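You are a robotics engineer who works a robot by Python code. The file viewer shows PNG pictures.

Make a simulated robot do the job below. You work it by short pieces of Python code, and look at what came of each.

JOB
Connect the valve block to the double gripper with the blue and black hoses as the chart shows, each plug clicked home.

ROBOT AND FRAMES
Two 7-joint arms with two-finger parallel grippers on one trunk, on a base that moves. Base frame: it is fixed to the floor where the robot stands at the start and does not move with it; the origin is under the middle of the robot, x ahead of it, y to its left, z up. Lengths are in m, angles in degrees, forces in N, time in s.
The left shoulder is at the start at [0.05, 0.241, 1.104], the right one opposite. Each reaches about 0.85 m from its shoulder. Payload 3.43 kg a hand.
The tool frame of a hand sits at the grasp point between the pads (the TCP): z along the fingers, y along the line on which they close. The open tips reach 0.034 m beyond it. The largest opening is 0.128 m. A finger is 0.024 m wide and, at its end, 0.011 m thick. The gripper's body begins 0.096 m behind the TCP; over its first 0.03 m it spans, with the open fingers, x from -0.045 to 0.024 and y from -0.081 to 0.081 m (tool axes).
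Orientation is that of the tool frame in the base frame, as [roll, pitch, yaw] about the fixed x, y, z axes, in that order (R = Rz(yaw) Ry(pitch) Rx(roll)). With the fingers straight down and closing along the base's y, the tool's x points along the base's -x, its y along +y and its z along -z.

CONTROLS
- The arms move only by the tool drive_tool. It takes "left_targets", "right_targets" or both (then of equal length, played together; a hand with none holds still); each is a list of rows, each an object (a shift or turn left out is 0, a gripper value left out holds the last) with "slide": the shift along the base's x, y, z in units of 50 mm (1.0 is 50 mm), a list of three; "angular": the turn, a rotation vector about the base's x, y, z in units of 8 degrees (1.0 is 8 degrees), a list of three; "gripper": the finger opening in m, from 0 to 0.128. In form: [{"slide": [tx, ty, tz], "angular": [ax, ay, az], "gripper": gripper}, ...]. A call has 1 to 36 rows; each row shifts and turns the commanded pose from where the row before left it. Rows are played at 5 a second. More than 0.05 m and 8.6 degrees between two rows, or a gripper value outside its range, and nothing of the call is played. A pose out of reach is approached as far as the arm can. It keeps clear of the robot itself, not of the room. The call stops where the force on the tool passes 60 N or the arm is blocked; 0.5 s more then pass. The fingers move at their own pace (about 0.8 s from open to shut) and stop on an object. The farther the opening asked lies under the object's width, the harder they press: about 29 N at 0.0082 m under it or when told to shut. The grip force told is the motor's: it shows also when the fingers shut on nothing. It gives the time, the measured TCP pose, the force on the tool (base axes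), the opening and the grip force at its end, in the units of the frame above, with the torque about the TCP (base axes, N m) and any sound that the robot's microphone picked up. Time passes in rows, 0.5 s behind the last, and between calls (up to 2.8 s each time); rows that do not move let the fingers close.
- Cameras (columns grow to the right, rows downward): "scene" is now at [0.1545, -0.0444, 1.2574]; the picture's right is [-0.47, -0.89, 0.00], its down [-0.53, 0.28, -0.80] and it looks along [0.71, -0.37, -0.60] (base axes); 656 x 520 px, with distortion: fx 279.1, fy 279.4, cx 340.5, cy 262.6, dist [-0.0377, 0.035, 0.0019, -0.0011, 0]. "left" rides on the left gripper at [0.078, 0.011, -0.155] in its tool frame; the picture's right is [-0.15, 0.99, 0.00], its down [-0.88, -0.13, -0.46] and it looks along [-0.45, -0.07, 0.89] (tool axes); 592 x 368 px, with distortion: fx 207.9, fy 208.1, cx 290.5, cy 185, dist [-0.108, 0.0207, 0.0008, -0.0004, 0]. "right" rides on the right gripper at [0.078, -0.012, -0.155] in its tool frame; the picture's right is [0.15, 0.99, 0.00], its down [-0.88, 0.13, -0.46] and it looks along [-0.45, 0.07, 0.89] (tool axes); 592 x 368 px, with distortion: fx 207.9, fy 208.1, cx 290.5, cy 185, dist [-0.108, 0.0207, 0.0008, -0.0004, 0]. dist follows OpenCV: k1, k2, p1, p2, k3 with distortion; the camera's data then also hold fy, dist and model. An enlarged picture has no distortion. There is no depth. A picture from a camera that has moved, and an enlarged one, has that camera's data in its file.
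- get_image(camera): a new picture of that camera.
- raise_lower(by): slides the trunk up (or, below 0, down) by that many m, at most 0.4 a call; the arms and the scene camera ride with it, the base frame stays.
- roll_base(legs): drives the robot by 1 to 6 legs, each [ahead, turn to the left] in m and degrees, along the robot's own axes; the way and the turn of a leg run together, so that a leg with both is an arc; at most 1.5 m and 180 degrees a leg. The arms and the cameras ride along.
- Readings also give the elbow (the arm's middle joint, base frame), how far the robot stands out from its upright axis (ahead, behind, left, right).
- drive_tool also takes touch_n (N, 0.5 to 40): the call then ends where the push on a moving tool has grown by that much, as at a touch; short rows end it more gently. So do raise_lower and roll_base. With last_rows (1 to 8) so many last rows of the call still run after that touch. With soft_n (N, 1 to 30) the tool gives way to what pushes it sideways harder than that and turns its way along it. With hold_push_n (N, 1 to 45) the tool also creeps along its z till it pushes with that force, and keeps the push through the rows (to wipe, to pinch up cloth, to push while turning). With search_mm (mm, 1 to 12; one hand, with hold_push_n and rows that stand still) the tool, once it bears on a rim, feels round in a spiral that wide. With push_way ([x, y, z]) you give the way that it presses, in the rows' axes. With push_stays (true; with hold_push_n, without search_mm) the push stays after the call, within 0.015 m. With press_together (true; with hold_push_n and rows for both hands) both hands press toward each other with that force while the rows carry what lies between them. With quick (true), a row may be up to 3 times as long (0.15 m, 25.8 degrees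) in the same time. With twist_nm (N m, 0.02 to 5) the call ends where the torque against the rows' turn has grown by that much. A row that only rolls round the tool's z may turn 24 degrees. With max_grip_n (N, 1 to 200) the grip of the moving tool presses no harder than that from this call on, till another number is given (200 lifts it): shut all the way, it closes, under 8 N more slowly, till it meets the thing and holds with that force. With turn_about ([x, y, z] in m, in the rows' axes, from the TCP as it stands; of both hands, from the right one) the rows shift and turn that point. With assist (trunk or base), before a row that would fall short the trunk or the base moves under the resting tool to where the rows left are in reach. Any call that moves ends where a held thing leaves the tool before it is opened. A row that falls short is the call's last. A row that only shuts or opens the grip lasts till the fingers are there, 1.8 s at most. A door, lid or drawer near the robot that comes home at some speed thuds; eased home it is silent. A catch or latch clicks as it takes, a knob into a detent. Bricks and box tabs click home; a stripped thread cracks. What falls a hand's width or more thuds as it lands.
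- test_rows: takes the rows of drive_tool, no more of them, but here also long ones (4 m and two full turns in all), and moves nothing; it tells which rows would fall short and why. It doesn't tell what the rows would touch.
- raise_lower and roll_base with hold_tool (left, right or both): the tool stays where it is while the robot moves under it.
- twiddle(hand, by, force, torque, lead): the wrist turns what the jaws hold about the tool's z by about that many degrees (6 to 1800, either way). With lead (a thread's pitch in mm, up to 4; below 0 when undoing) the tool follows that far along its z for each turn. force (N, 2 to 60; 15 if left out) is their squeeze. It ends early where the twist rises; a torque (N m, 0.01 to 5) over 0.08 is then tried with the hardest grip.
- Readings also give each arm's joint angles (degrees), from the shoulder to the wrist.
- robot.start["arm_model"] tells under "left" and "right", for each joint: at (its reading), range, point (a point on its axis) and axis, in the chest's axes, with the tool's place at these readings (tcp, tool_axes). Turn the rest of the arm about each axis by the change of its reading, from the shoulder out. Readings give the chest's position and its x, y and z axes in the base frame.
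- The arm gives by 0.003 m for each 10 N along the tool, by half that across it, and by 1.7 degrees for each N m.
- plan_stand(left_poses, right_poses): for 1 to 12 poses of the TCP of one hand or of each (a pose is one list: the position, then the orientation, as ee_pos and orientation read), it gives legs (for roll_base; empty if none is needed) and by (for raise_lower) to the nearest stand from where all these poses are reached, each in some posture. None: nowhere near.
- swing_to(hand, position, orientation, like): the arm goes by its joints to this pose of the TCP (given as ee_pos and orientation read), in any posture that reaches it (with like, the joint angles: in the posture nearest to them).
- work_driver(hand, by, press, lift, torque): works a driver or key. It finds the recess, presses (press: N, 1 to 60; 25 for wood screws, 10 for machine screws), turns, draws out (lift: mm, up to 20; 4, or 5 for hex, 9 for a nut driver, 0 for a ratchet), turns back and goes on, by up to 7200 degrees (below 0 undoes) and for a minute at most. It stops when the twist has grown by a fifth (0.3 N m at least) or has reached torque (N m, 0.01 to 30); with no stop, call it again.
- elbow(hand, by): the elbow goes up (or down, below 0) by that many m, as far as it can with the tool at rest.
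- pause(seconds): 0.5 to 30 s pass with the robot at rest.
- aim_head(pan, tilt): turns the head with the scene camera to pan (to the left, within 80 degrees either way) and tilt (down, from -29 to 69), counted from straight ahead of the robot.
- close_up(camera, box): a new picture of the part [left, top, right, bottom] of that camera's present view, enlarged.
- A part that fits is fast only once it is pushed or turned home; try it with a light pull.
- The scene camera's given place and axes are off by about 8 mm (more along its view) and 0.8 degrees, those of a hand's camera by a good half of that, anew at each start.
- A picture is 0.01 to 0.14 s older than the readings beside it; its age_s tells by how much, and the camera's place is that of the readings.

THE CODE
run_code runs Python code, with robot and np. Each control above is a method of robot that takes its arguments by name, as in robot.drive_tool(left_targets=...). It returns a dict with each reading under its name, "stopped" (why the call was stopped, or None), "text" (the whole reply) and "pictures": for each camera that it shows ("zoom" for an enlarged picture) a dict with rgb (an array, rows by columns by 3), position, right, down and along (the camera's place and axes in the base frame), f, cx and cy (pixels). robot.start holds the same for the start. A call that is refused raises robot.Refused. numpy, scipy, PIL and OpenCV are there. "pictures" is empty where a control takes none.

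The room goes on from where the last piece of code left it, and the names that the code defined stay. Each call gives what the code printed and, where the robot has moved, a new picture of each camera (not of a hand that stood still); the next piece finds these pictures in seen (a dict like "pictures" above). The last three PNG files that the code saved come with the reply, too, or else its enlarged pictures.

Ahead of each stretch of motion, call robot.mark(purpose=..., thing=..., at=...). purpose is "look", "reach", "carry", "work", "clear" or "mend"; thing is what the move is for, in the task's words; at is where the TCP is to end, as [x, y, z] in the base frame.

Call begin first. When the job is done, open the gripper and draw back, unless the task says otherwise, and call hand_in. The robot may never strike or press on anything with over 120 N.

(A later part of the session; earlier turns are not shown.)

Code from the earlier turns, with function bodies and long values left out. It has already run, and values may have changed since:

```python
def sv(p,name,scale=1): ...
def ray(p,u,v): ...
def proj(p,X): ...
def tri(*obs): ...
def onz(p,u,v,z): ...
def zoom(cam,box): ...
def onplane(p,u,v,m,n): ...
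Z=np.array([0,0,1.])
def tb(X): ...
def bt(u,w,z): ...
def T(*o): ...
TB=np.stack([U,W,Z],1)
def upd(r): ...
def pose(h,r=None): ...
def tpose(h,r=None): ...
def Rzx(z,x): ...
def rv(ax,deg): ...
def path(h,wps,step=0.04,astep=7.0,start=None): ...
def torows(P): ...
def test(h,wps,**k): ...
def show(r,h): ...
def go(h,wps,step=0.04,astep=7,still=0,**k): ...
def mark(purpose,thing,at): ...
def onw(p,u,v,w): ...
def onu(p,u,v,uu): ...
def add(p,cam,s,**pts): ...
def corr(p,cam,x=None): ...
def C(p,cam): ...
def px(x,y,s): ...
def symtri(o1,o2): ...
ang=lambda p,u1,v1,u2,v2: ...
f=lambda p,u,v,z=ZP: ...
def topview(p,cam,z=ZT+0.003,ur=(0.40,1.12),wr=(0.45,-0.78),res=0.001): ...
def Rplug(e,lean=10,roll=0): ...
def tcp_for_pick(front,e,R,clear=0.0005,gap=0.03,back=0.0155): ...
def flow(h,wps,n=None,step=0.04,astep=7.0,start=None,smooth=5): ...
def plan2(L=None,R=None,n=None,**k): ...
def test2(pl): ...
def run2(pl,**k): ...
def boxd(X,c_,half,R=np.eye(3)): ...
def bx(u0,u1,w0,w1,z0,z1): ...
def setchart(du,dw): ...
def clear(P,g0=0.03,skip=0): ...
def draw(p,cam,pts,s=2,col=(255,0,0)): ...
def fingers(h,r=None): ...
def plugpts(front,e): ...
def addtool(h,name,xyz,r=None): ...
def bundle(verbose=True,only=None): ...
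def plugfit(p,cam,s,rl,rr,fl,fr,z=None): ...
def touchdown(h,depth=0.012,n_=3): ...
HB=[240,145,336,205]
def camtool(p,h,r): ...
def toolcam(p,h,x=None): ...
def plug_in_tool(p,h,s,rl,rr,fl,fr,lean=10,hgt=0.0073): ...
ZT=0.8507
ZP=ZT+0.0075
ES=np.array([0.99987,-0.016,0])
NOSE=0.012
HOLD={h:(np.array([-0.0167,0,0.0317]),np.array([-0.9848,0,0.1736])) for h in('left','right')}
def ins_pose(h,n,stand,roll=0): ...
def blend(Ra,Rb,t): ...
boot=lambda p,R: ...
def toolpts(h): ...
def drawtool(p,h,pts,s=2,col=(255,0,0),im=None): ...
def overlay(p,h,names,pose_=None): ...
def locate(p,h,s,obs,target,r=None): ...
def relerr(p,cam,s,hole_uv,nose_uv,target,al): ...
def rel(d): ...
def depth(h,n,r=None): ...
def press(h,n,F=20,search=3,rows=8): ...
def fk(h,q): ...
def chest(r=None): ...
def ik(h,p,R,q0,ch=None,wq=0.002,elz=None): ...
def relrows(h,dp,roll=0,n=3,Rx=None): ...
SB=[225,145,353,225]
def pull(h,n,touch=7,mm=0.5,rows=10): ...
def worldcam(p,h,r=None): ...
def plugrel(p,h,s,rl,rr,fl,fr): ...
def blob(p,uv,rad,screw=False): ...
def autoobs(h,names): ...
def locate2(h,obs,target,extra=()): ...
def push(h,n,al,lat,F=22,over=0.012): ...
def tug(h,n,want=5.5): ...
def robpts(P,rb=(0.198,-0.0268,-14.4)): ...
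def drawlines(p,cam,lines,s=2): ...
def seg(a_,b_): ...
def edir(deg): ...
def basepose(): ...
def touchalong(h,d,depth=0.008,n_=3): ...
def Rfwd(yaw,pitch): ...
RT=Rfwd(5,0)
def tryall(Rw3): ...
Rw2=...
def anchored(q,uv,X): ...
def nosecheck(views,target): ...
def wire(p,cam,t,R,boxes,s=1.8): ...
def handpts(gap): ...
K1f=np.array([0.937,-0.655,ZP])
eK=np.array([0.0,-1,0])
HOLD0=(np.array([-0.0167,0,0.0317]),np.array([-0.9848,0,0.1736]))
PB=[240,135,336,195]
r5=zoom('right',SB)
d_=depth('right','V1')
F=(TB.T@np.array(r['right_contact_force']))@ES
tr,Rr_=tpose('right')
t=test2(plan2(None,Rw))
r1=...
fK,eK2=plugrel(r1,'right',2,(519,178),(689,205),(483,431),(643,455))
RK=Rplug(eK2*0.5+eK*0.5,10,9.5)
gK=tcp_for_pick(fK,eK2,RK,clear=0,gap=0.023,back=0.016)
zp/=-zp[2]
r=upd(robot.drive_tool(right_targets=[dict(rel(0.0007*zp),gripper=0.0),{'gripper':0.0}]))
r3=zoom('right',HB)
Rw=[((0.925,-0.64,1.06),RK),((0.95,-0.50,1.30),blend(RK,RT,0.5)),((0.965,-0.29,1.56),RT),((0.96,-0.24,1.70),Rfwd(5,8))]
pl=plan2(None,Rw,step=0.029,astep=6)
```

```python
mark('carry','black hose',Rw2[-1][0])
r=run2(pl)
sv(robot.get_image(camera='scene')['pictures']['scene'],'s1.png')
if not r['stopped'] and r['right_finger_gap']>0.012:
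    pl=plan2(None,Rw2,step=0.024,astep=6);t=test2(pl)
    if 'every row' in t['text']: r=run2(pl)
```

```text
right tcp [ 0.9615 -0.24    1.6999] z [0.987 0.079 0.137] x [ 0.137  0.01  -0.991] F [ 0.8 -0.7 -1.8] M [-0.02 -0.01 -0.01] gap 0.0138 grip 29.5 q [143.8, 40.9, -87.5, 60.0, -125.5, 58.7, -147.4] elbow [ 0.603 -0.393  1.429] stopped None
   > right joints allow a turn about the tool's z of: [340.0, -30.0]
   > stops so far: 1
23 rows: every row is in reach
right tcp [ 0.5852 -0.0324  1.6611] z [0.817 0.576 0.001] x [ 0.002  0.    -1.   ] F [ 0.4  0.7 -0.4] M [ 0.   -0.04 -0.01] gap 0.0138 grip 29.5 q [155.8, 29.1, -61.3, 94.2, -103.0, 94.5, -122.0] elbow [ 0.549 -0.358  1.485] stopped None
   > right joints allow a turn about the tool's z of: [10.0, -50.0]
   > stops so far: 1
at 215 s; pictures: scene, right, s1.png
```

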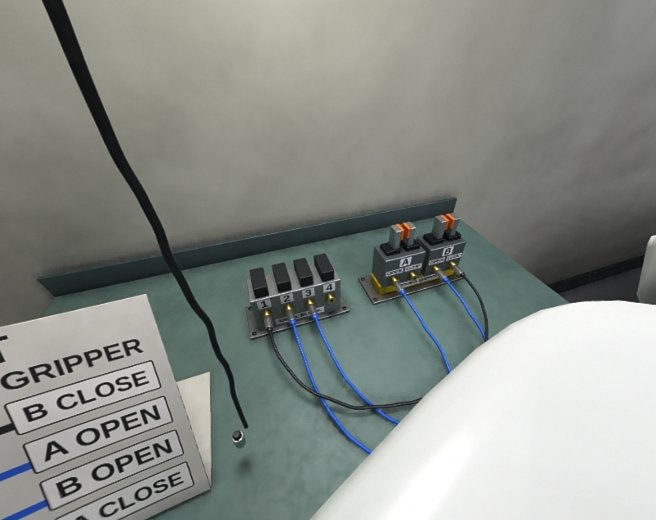

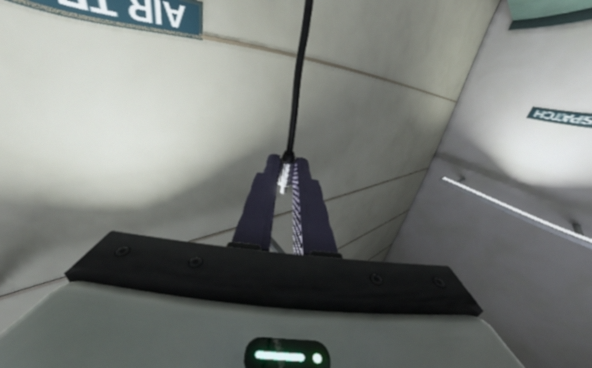

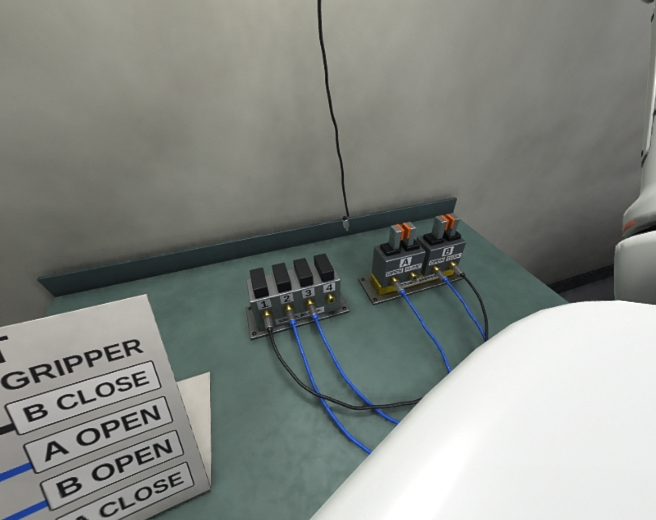

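```python
za=zoom('scene',[190,390,300,480]);zb=zoom('scene',[190,390,300,480]);print(za['age_s'],zb['age_s'])
```

```text
0.026 0.03
at 219 s; pictures: 281_zoom.png, 282_zoom.png
```

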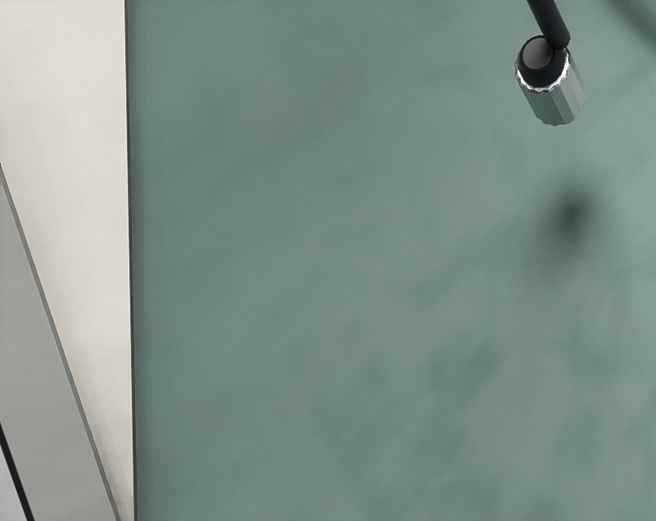

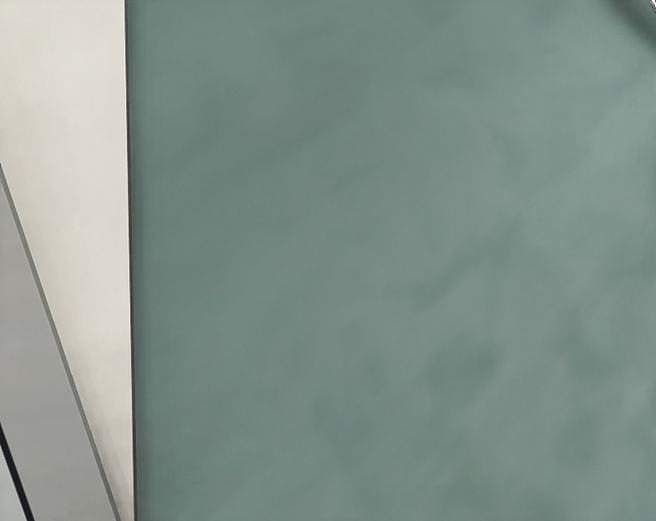

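```python
import time
ref=P_ref=None
ims=[]
for i in range(12):
    rr=robot.get_image(camera='scene');ims.append(rr['pictures']['scene']['rgb'])
A=np.stack(ims).astype(int);med=np.median(A,0);dev=np.abs(A-med).sum(-1);idx=dev.argmax(0)
comp=np.take_along_axis(A,idx[None,...,None],0)[0];comp=np.where((dev.max(0)>60)[...,None],comp,med).astype('u1')
sv(comp[280:520,130:450],'comp.png',3)
```

```text
at 226 s; pictures: comp.png
```

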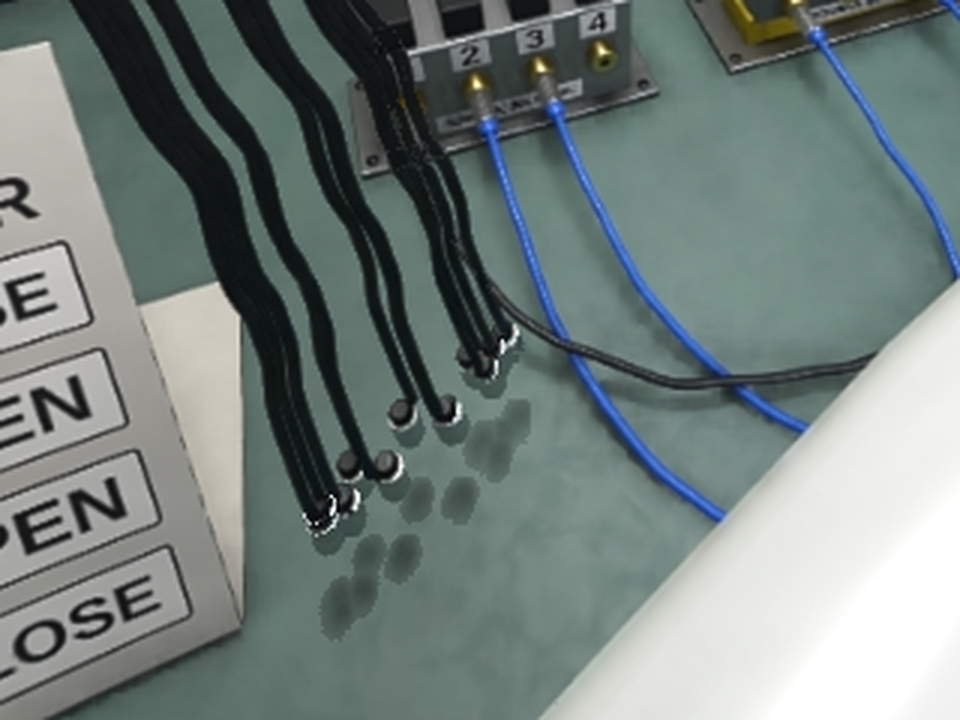

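```python
mark('carry','black hose',(0.582,-0.022,1.615))
rows=[rel([-0.001,0.003,-0.006]),rel([-0.001,0.003,-0.010]),rel([-0.001,0.003,-0.008]),rel([0,0.001,-0.005])]+[rel([0,0,-0.0014])]*12
r=upd(robot.drive_tool(right_targets=rows));show(r,'right')
za=zoom('scene',[210,375,320,465])
```

```text
right tcp [ 0.5817 -0.0226  1.6361] z [0.817 0.576 0.001] x [-0.002  0.003 -1.   ] F [ 0.7  0.2 -0.9] M [-0.03  0.01  0.  ] gap 0.0138 grip 28.9 q [154.5, 29.7, -61.6, 99.8, -103.3, 94.9, -117.0] elbow [ 0.555 -0.356  1.479] stopped None
   > right hand out of reach, approached as far as the arm can: row 4 (row 4: the arm would meet the robot's body; short by 0.005 m and 0.0 degrees)
   > right joints allow a turn about the tool's z of: [0.0, -20.0]
   > stops so far: 1
at 228 s; pictures: scene, right, 296_zoom.png
```

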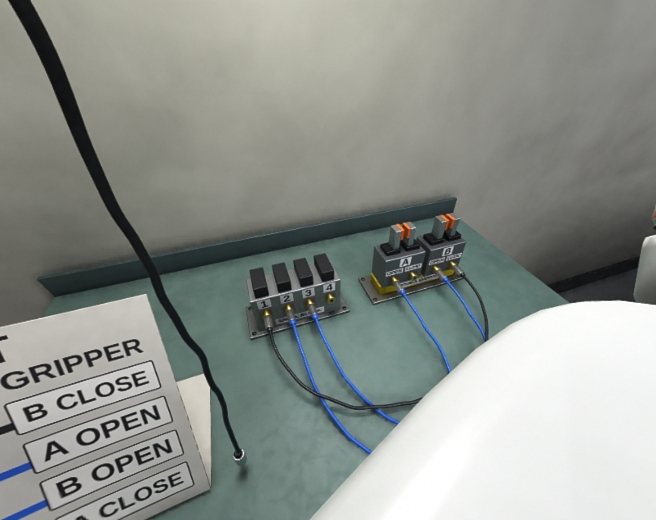

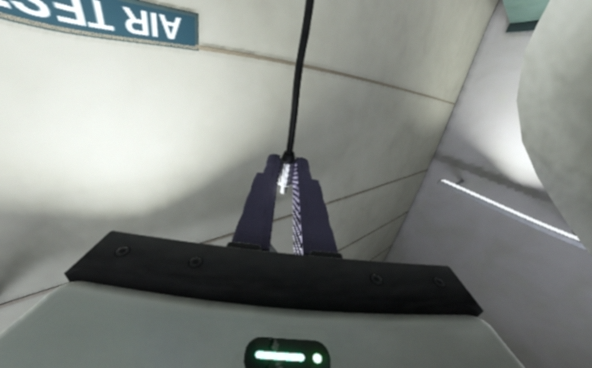

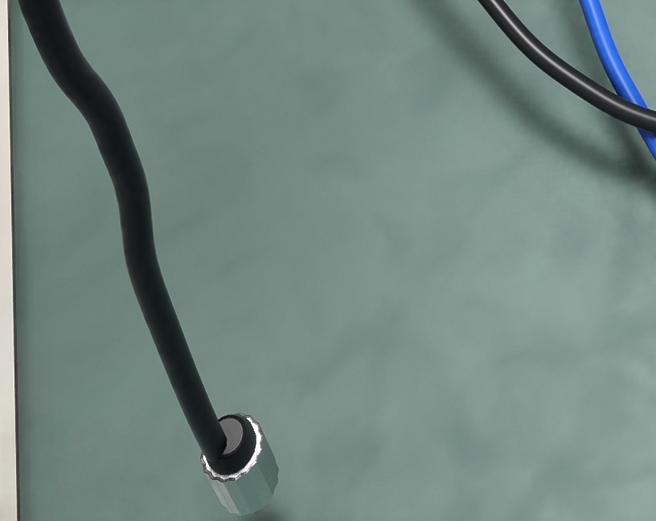

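```python
Rq=Rfwd(41,-3)
P=path('right',[((0.596,-0.028,1.631),Rq,None,0.005),((0.598,-0.03,1.615),Rq,None,0.0015)],astep=2)
t=robot.test_rows(right_targets=torows(P));print(len(P),t['text'])
if 'every row' in t['text']:
    r=upd(robot.drive_tool(right_targets=torows(P)));show(r,'right')
za=zoom('scene',[210,375,320,465])
```

```text
16 every row is in reach
right tcp [ 0.5979 -0.0294  1.6134] z [ 0.752  0.658 -0.049] x [-0.035 -0.034 -0.999] F [-0.4 -0.6 -0.3] M [-0.01  0.01  0.02] gap 0.0138 grip 29.2 q [149.1, 35.3, -58.5, 103.7, -99.2, 91.0, -120.5] elbow [ 0.578 -0.375  1.457] stopped None
   > right joints allow a turn about the tool's z of: [20.0, -50.0]
   > stops so far: 1
at 236 s; pictures: scene, right, 300_zoom.png
```

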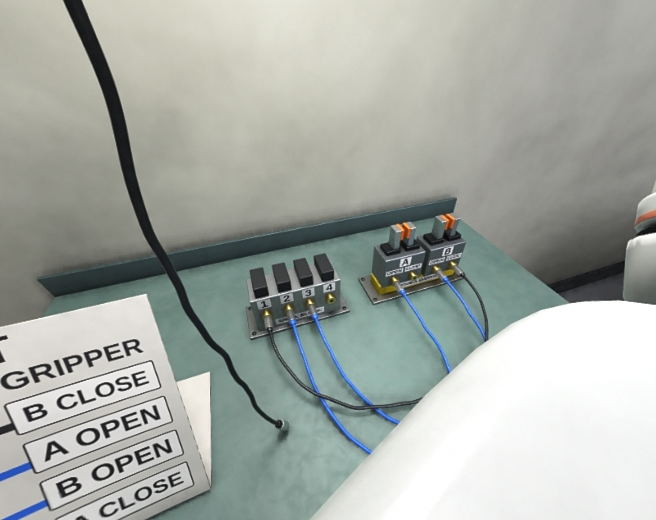

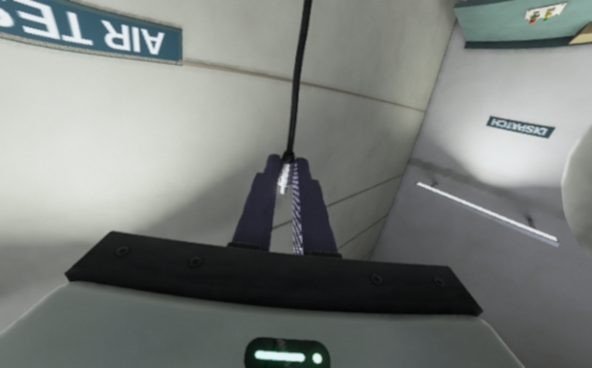

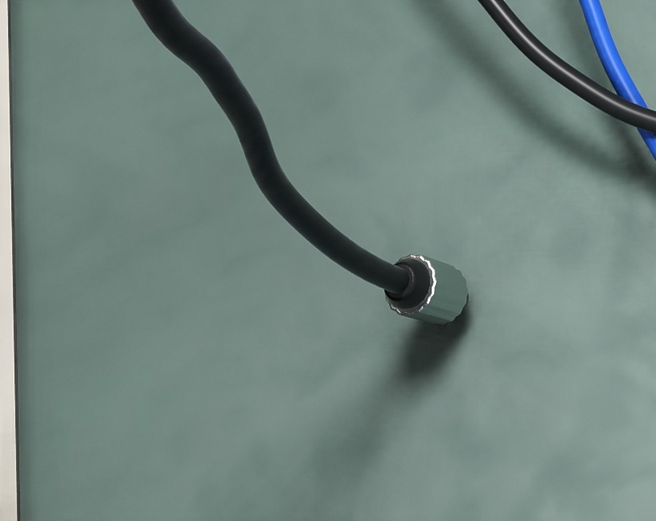

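```python
pG,QG=ins_pose('right','G2',0.007,-2)
Rw3=[((0.61,-0.14,1.618),Rfwd(35,-3)),((0.64,-0.25,1.58),Rfwd(27,-6)),((0.70,-0.35,1.46),Rfwd(13,-14)),((0.74,-0.47,1.24),Rfwd(5,-35)),((0.72,-0.50,1.07),Rfwd(0,-62)),(pG-0.035*ES+[0,-0.003,0.035],QG),(pG-0.012*ES+[0,0,0.002],QG),(pG,QG)]
pl=plan2(None,Rw3,step=0.033,astep=6);t=test2(pl);F_=flow('right',Rw3,n=34,step=0.033,astep=6);clear(F_,0.015)
tail=np.array([0.615,-0.04,ZT]);print([round(float(np.linalg.norm(p+R@(HOLD['right'][0]+NOSE*HOLD['right'][1])-tail)),3) for p,R,_ in F_])
mark('carry','black hose',pG)
if 'every row' in t['text']:
    r=run2(pl)
    r4=zoom('right',SB);sv(overlay(r4,'right',['G2']),'r1.png')
    z11=zoom('scene',[385,250,465,310]);sv(z11,'z11.png',1.8)
```

```text
32 rows: every row is in reach
{'grip': (0.037, 34), 'jaws': (0.0422, 34), 'table': (0.055, 34)}
[0.79, 0.79, 0.791, 0.793, 0.795, 0.793, 0.788, 0.783, 0.779, 0.767, 0.752, 0.738, 0.725, 0.714, 0.7, 0.684, 0.668, 0.653, 0.64, 0.628, 0.618, 0.609, 0.598, 0.582, 0.566, 0.551, 0.538, 0.525, 0.503, 0.475, 0.447, 0.421, 0.404, 0.404, 0.407]
right tcp [ 0.7603 -0.3986  0.9411] z [ 0.168 -0.037 -0.985] x [-0.986  0.012 -0.168] F [ 0.8 -0.2 -0.1] M [ 0.02 -0.01  0.03] gap 0.0138 grip 29.0 q [111.4, 100.8, -118.4, 118.8, -105.1, 79.5, -137.9] elbow [ 0.478 -0.569  1.202] stopped None
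   > right joints allow a turn about the tool's z of: [310.0, -30.0]
   > stops so far: 1
at 243 s; pictures: scene, right, r1.png, z11.png
```

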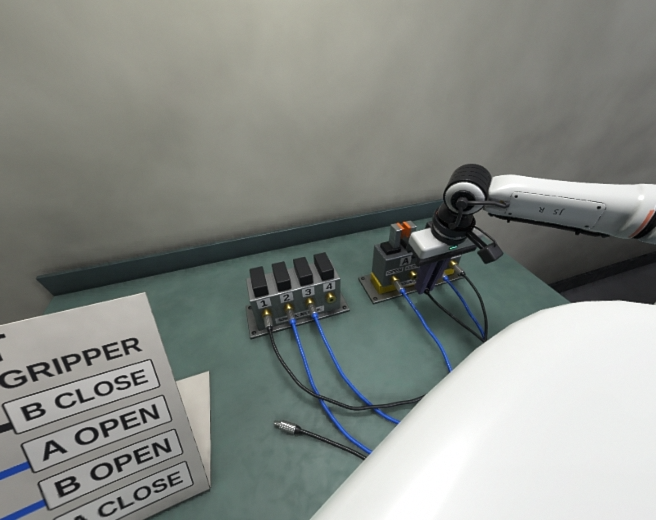

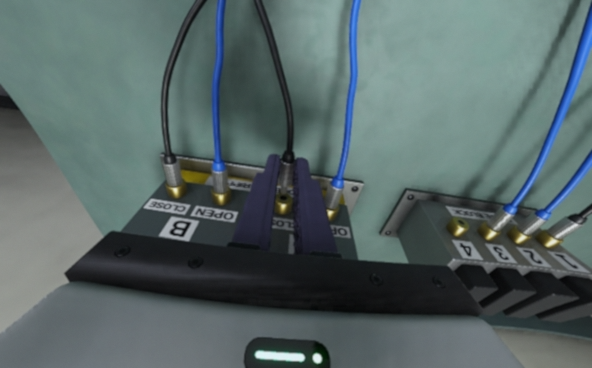

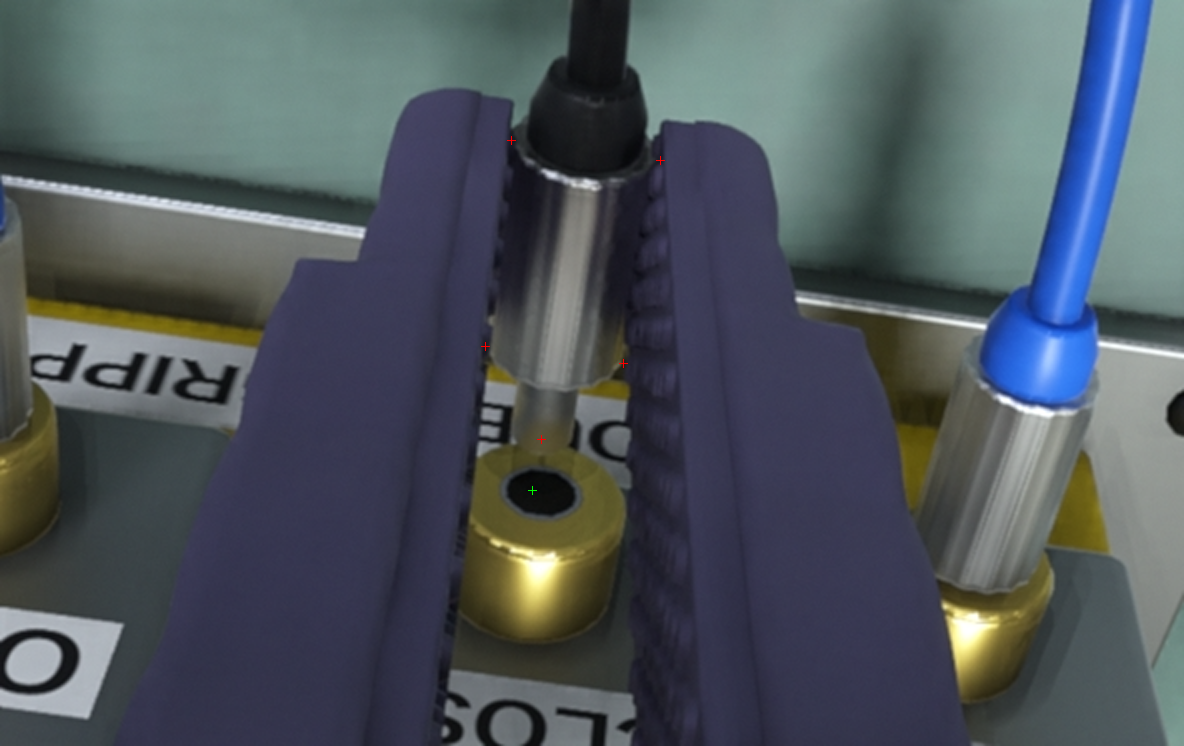

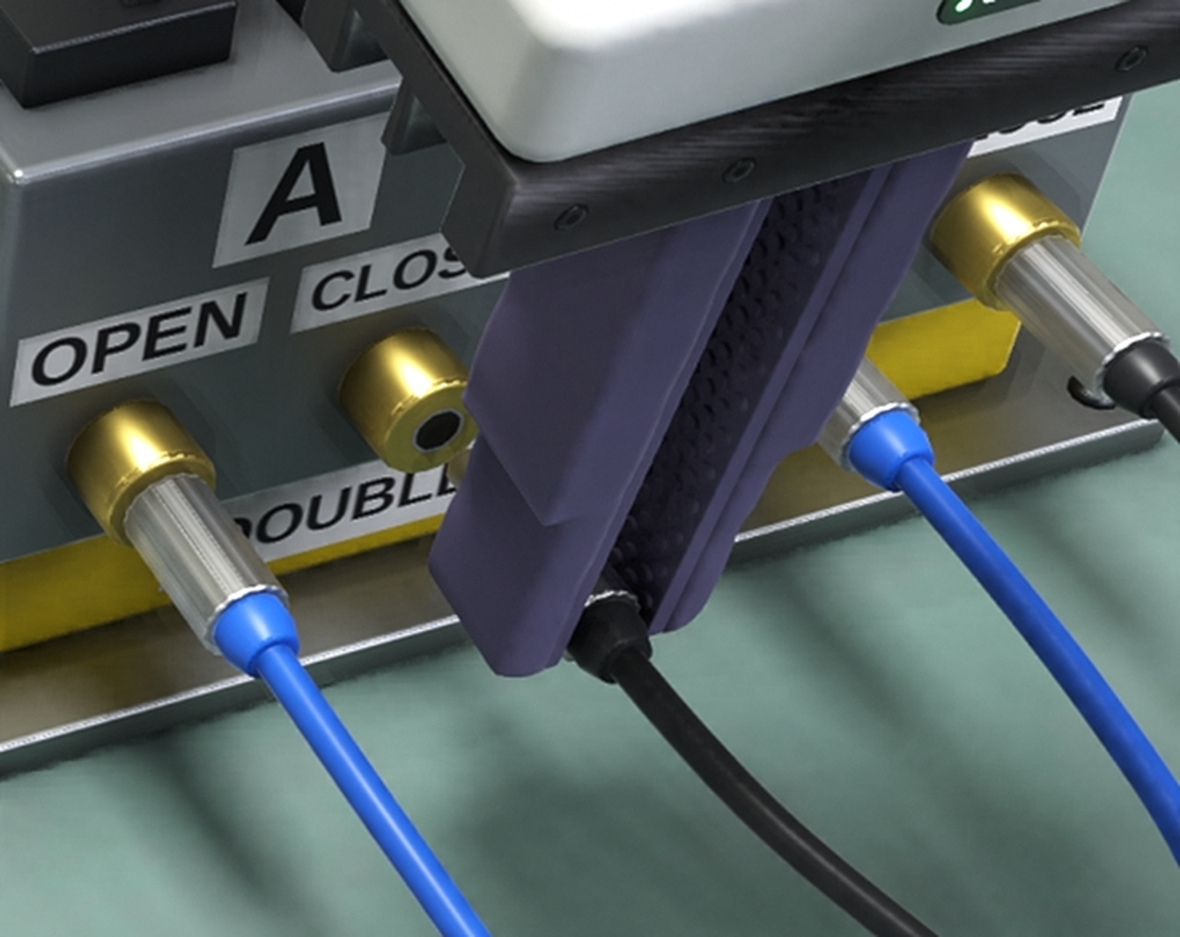

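```python
HOLD['right']=(np.array([-0.0158,0.0002,0.0342]),HOLD0[1])
oR,tr_=autoobs('right',['G2','V4','vFR','gFL','vBR'][:4]);sv(tr_,'t2.png')
aR=locate2('right',oR,'G2')
nosecheck([(worldcam(r4,'right'),2,(541,492),(544,437)),(C(z11,'scene'),1.8,(438,430),(464,468))],'G2')
nosecheck([(worldcam(r4,'right'),2,(541,492),(599,79)),(C(z11,'scene'),1.8,(438,430),(625,661))],'G2')
z14=zoom('scene',[250,398,330,458]);sv(z14,'z14.png',1.8)
```

```text
right pose fix mm [ 0.16 -0.86  0.02] res [-0.4 -0.1 -0.2 -0.2  0.5  0.5  0.9  0.4] | along 7.0 lateral mm [0.01 0.57 0.97] axis [ 0.9998 -0.0185 -0.0047]
along 7.2 lateral [0.01 0.59 1.7 ] [0.0004, 0.0004]
along 52.7 lateral [0.01 0.52 1.52] [0.0001, 0.0001]
at 243 s; pictures: t2.png, z14.png
```

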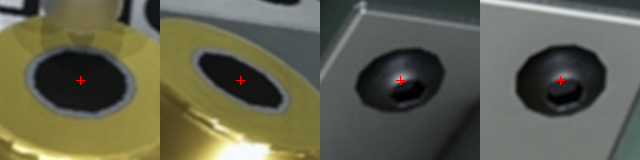

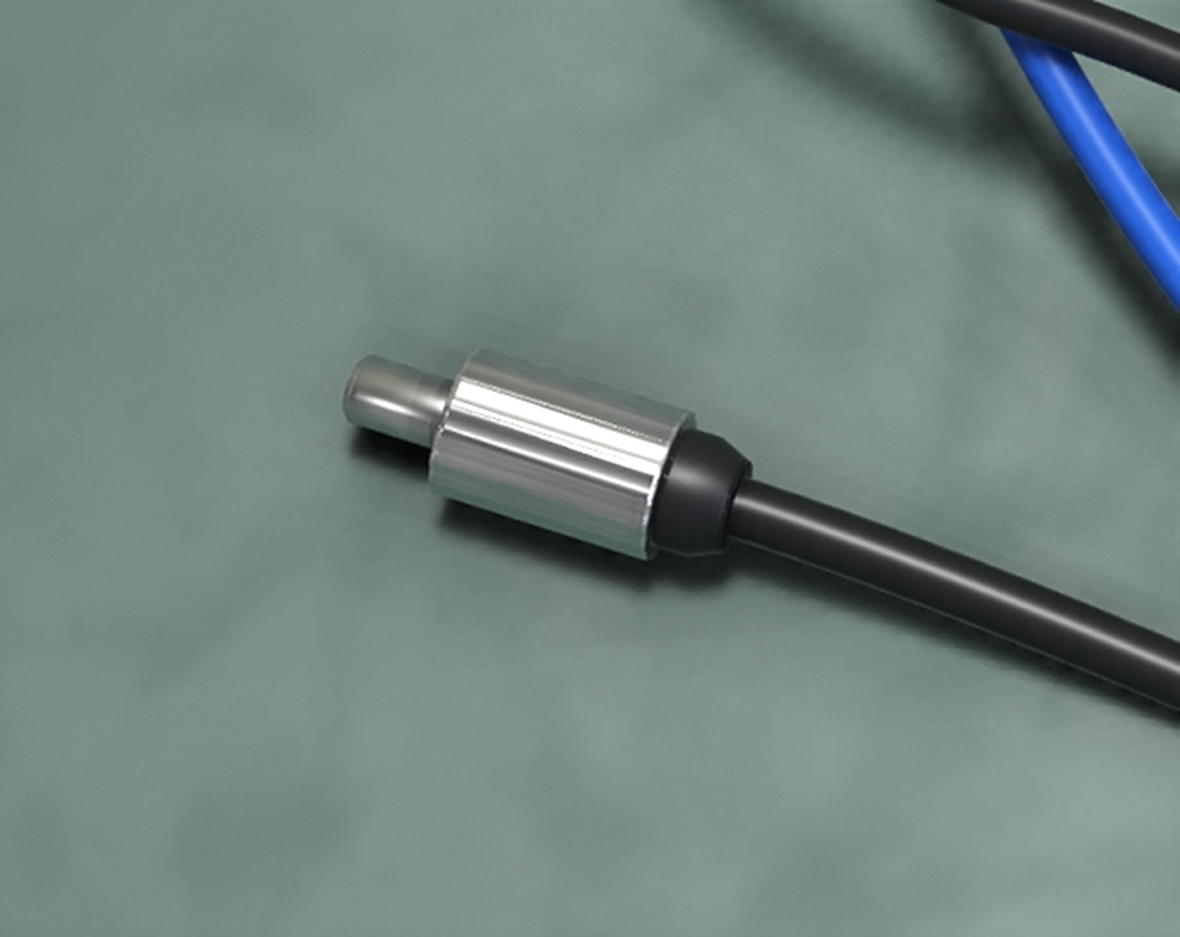

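```python
r=push('right','G2',0.007,np.array([0,0.0006,0.0013]))
if 'snap' in r['text'] or 'click' in r['text']: r=tug('right','G2',want=6.5)
r5=zoom('right',SB);sv(r5,'r1.png',1.5)
z14=zoom('scene',[250,398,330,458]);sv(z14,'z14.png',1.8)
```

```text
right tcp [ 0.7812 -0.398   0.9428] z [ 0.142 -0.04  -0.989] x [-0.99   0.012 -0.143] F [-21.1   0.6   4.4] M [0.01 0.54 0.  ] gap 0.0138 grip 29.1 q [110.6, 95.4, -118.2, 112.5, -101.6, 78.9, -139.4] elbow [ 0.504 -0.56   1.21 ] stopped None
   > right joints allow a turn about the tool's z of: [310.0, -30.0]
   > heard: snap
   > stops so far: 1
nose in by mm 12.9 lateral [ 0.   1.1 -0.2]
right tcp [ 0.78   -0.3986  0.9422] z [ 0.171 -0.037 -0.985] x [-0.985  0.01  -0.172] F [ 4.4  0.6 -4.6] M [0.   0.02 0.03] gap 0.0138 grip 28.6 q [110.2, 97.6, -117.5, 115.2, -103.8, 78.0, -138.6] elbow [ 0.496 -0.564  1.21 ] stopped None
   > right joints allow a turn about the tool's z of: [310.0, -30.0]
   > stops so far: 1
nose in by mm 12.6 lateral [0.  0.7 0.2]
at 248 s; pictures: scene, right, r1.png, z14.png
```

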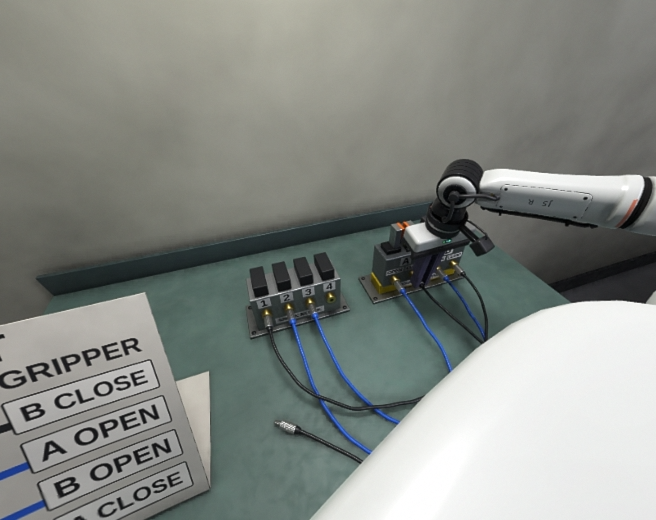

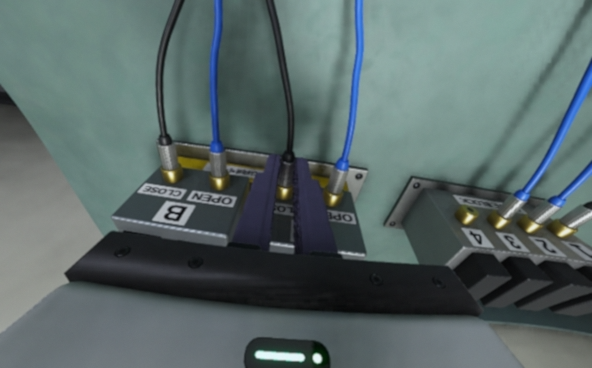

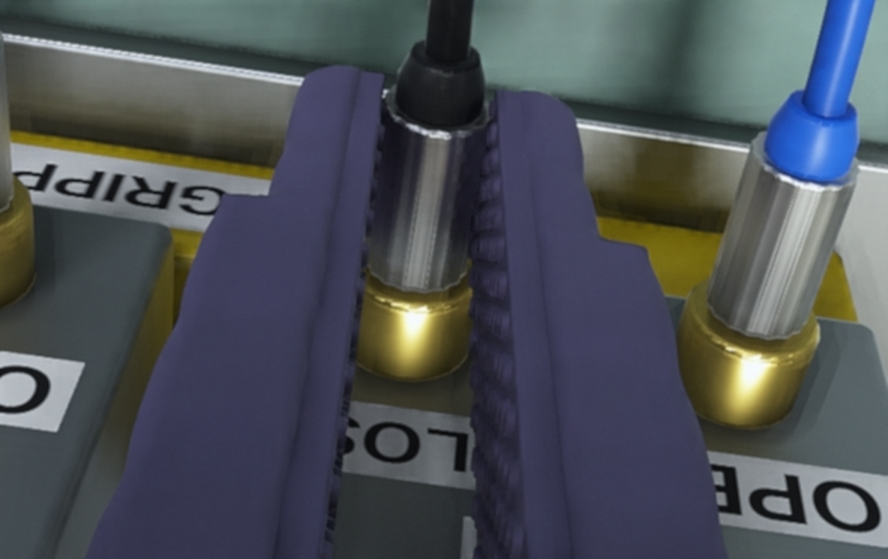

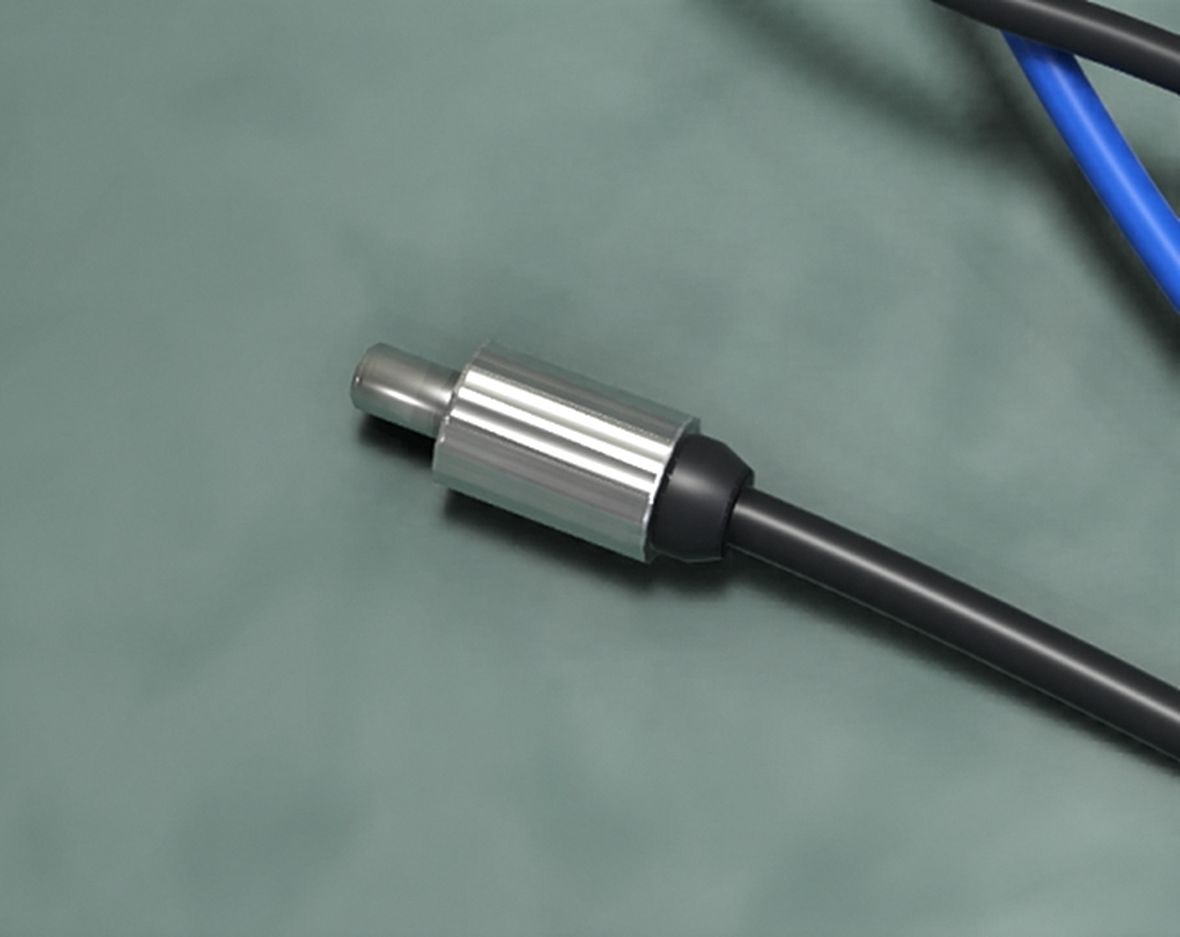

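```python
fL,eL=plugfit(z14,'scene',1.8,(699,420),(648,562),(487,341),(436,479),ZP)
RL=Rplug(eL);gL=tcp_for_pick(fL,eL,RL,clear=0);tr,Rr_=tpose('right')
Rw=[(tr-0.055*Rr_[:,2]-0.01*ES,Rr_,0.028),((0.69,-0.24,1.02),blend(Rr_,RL,0.4),0.028),(gL-0.085*RL[:,2],RL,0.028),(gL-0.035*RL[:,2],RL,0.028)]
clear(flow('right',Rw,n=50));t=test2(plan2(None,Rw+[(gL,RL)]))
if 'every row' in t['text']:
    mark('clear','black hose',Rw[0][0])
    r=upd(robot.drive_tool(right_targets=[dict(rel(0.002*ES),gripper=0.028),{'gripper':0.028}]))
    mark('reach','black hose',gL)
    r=run2(plan2(None,Rw))
    r1=zoom('right',PB);sv(draw(r1,'right',plugpts(fL,eL)),'r1.png')
```

```text
front [ 0.6207 -0.0364  0.8582] e [0.6345 0.7729 0.    ] len 0.0263 dia 0.0149
{'grip': (0.0169, 0), 'jaws': (0.0224, 0), 'table': (0.0345, 50)}
15 rows: every row is in reach
right tcp [ 0.6037 -0.0589  0.9216] z [ 0.106  0.138 -0.985] x [-0.624 -0.762 -0.174] F [-0.4  0.2 -0.3] M [-0.    0.01  0.  ] gap 0.0285 grip 0.0 q [100.6, 38.1, -117.9, 137.4, -110.4, 66.1, -106.8] elbow [ 0.703 -0.343  1.263] stopped None
   > right joints allow a turn about the tool's z of: [290.0, -80.0]
   > stops so far: 1
at 252 s; pictures: scene, right, r1.png
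```

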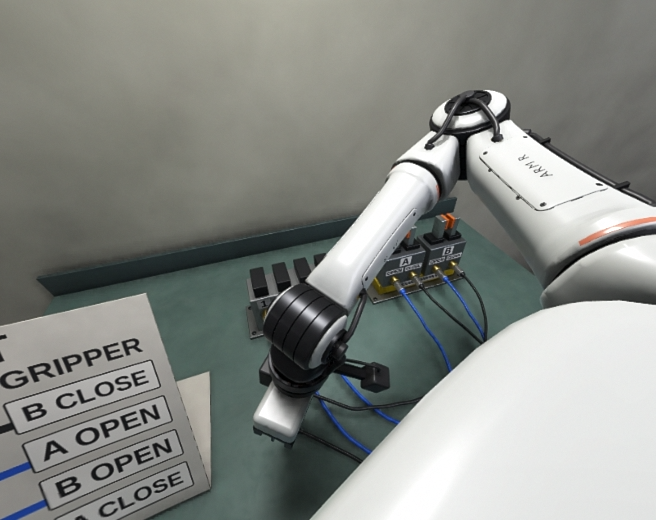

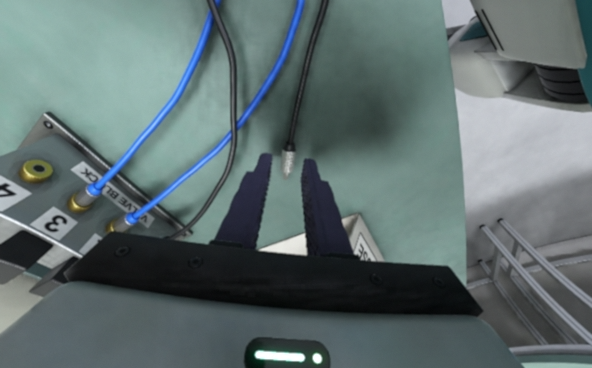

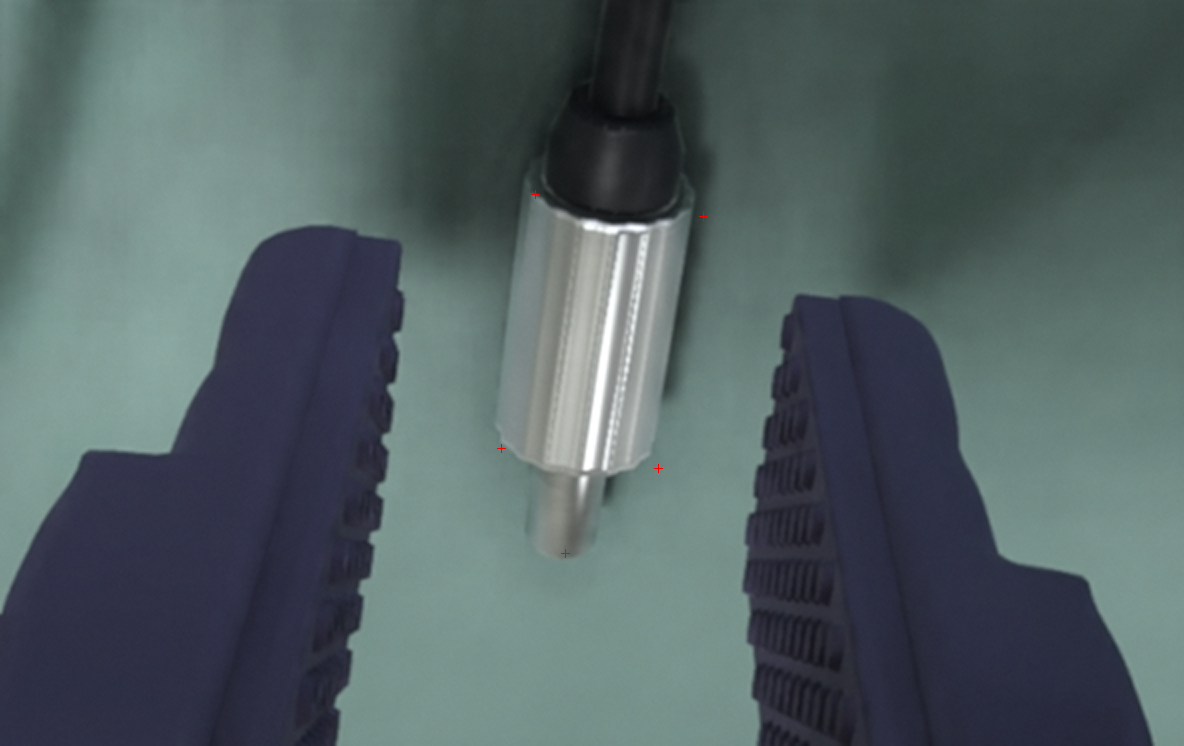

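```python
fL,eL=plugrel(r1,'right',2,(525,176),(695,200),(496,425),(655,446))
RL=Rplug(eL);gL=tcp_for_pick(fL,eL,RL,clear=0)
r=run2(plan2(None,[(gL+[0,0,0.003],RL)],step=0.014))
r=touchalong('right',-Z,0.009)
r=upd(robot.drive_tool(right_targets=[{'gripper':0.0}]));show(r,'right')
HOLD['right']=HOLD0
if 0.012<r['right_finger_gap']<0.0155:
    pG,QG=ins_pose('right','V4',0.007,2)
    Rw=[(gL+[0.01,-0.015,0.09],blend(RL,QG,0.1)),((0.70,-0.205,0.99),blend(RL,QG,0.9)),(pG-0.02*ES+[0,-0.002,0.004],QG),(pG,QG)]
    pl=plan2(None,Rw,step=0.028,astep=6);t=test2(pl);clear(flow('right',Rw,n=30),0.015,2)
    mark('carry','black hose',pG)
    if 'every row' in t['text']:
        r=run2(pl);r4=zoom('right',SB);sv(overlay(r4,'right',['V4']),'r1.png')
        z11=zoom('scene',[300,275,380,335]);sv(z11,'z11.png',1.8)
```

```text
right front [ 0.62   -0.0363  0.8582] e [0.6245 0.781  0.    ] len 0.0258 dia 0.0149
right tcp [ 0.6068 -0.0511  0.8899] z [ 0.105  0.136 -0.985] x [-0.619 -0.767 -0.172] F [ 0.1 -0.1  0.2] M [ 0.03 -0.    0.  ] gap 0.0285 grip 0.1 q [95.8, 36.0, -120.2, 133.9, -116.1, 64.3, -106.4] elbow [ 0.703 -0.332  1.241] stopped None
   > right joints allow a turn about the tool's z of: [320.0, -80.0]
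   > stops so far: 1
right tcp [ 0.6069 -0.0517  0.8851] z [ 0.106  0.135 -0.985] x [-0.617 -0.768 -0.172] F [-0.6  0.6  0.5] M [ 0.   -0.02 -0.01] gap 0.0285 grip 0.1 q [95.2, 36.0, -120.5, 133.5, -116.9, 64.1, -106.3] elbow [ 0.705 -0.331  1.239] stopped stopped in row 7 (right hand): the force on the tool changed by as much as was asked; the commanded pose now lies on the row's line, as far along as the tool got
   > right joints allow a turn about the tool's z of: [320.0, -80.0]
   > stops so far: 1
   > stopped in row 7 (right hand): the force on the tool changed by as much as was asked; the commanded pose now lies on the row's line, as far along as the tool got
lowest 0.8495
right tcp [ 0.6069 -0.0517  0.8851] z [ 0.106  0.135 -0.985] x [-0.617 -0.768 -0.172] F [ 0.1 -0.4  0.1] M [ 0.01 -0.03  0.01] gap 0.0133 grip 29.2 q [95.2, 36.0, -120.5, 133.5, -116.9, 64.1, -106.3] elbow [ 0.705 -0.331  1.239] stopped None
   > right joints allow a turn about the tool's z of: [320.0, -80.0]
   > stops so far: 1
15 rows: every row is in reach
{'valve': (0.0385, 30), 'table': (0.015, 2)}
right tcp [ 0.7636 -0.1942  0.94  ] z [ 0.174  0.033 -0.984] x [-0.985  0.019 -0.174] F [ 0.5 -0.2 -0.2] M [ 0.01  0.   -0.02] gap 0.0133 grip 28.9 q [108.0, 65.9, -120.9, 122.0, -101.3, 69.8, -100.8] elbow [ 0.63  -0.476  1.255] stopped None
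   > right joints allow a turn about the tool's z of: [270.0, -70.0]
   > stops so far: 1
at 259 s; pictures: scene, right, r1.png, z11.png
```

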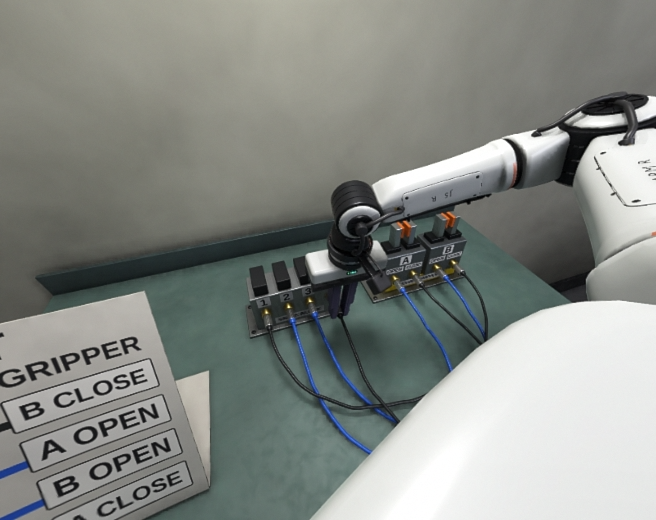

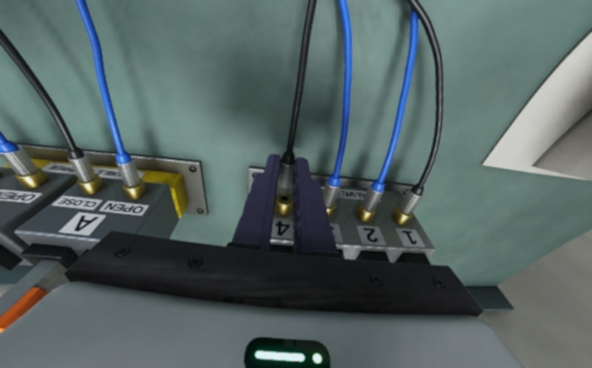

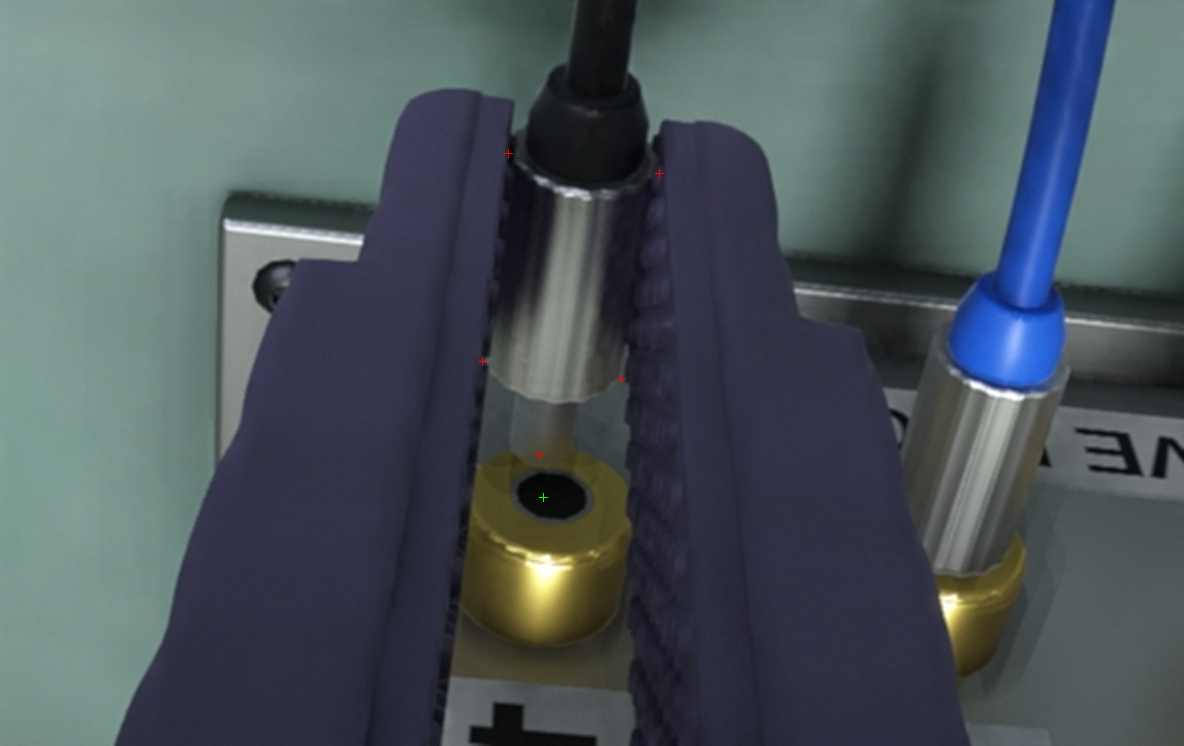

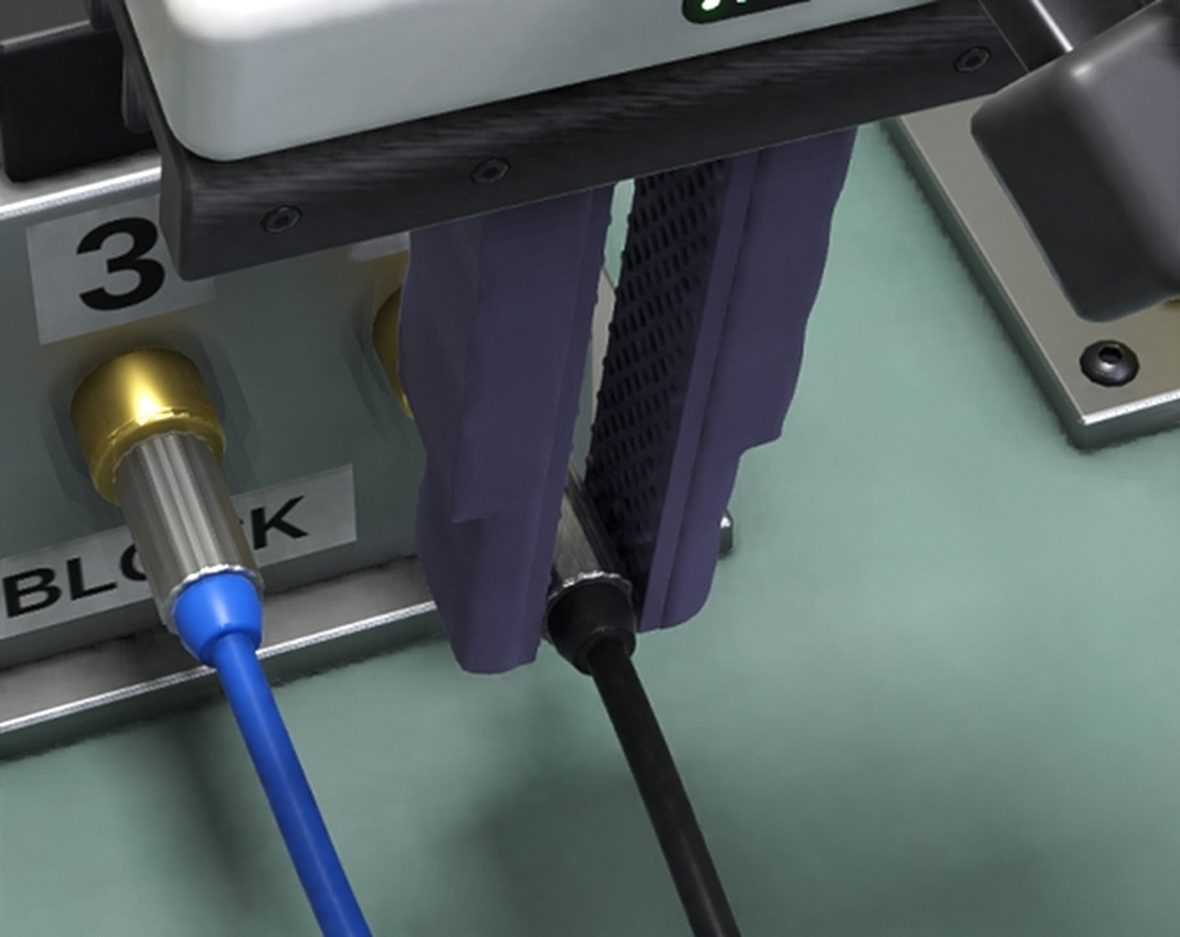

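```python
HOLD['right']=(np.array([-0.0155,0.0002,0.0315]),HOLD0[1])
oR,tr_=autoobs('right',['V4','gFL','gBL']);sv(tr_,'t2.png')
aR=locate2('right',oR,'V4')
```

```text
right pose fix mm [-0.09 -0.89  0.46] res [ 0.1  0.1 -0.1  0.1 -0.3 -0.4] | along 8.1 lateral mm [ 0.03  2.04 -1.15] axis [ 0.9999 -0.0138 -0.0002]
at 259 s; pictures: t2.png
```

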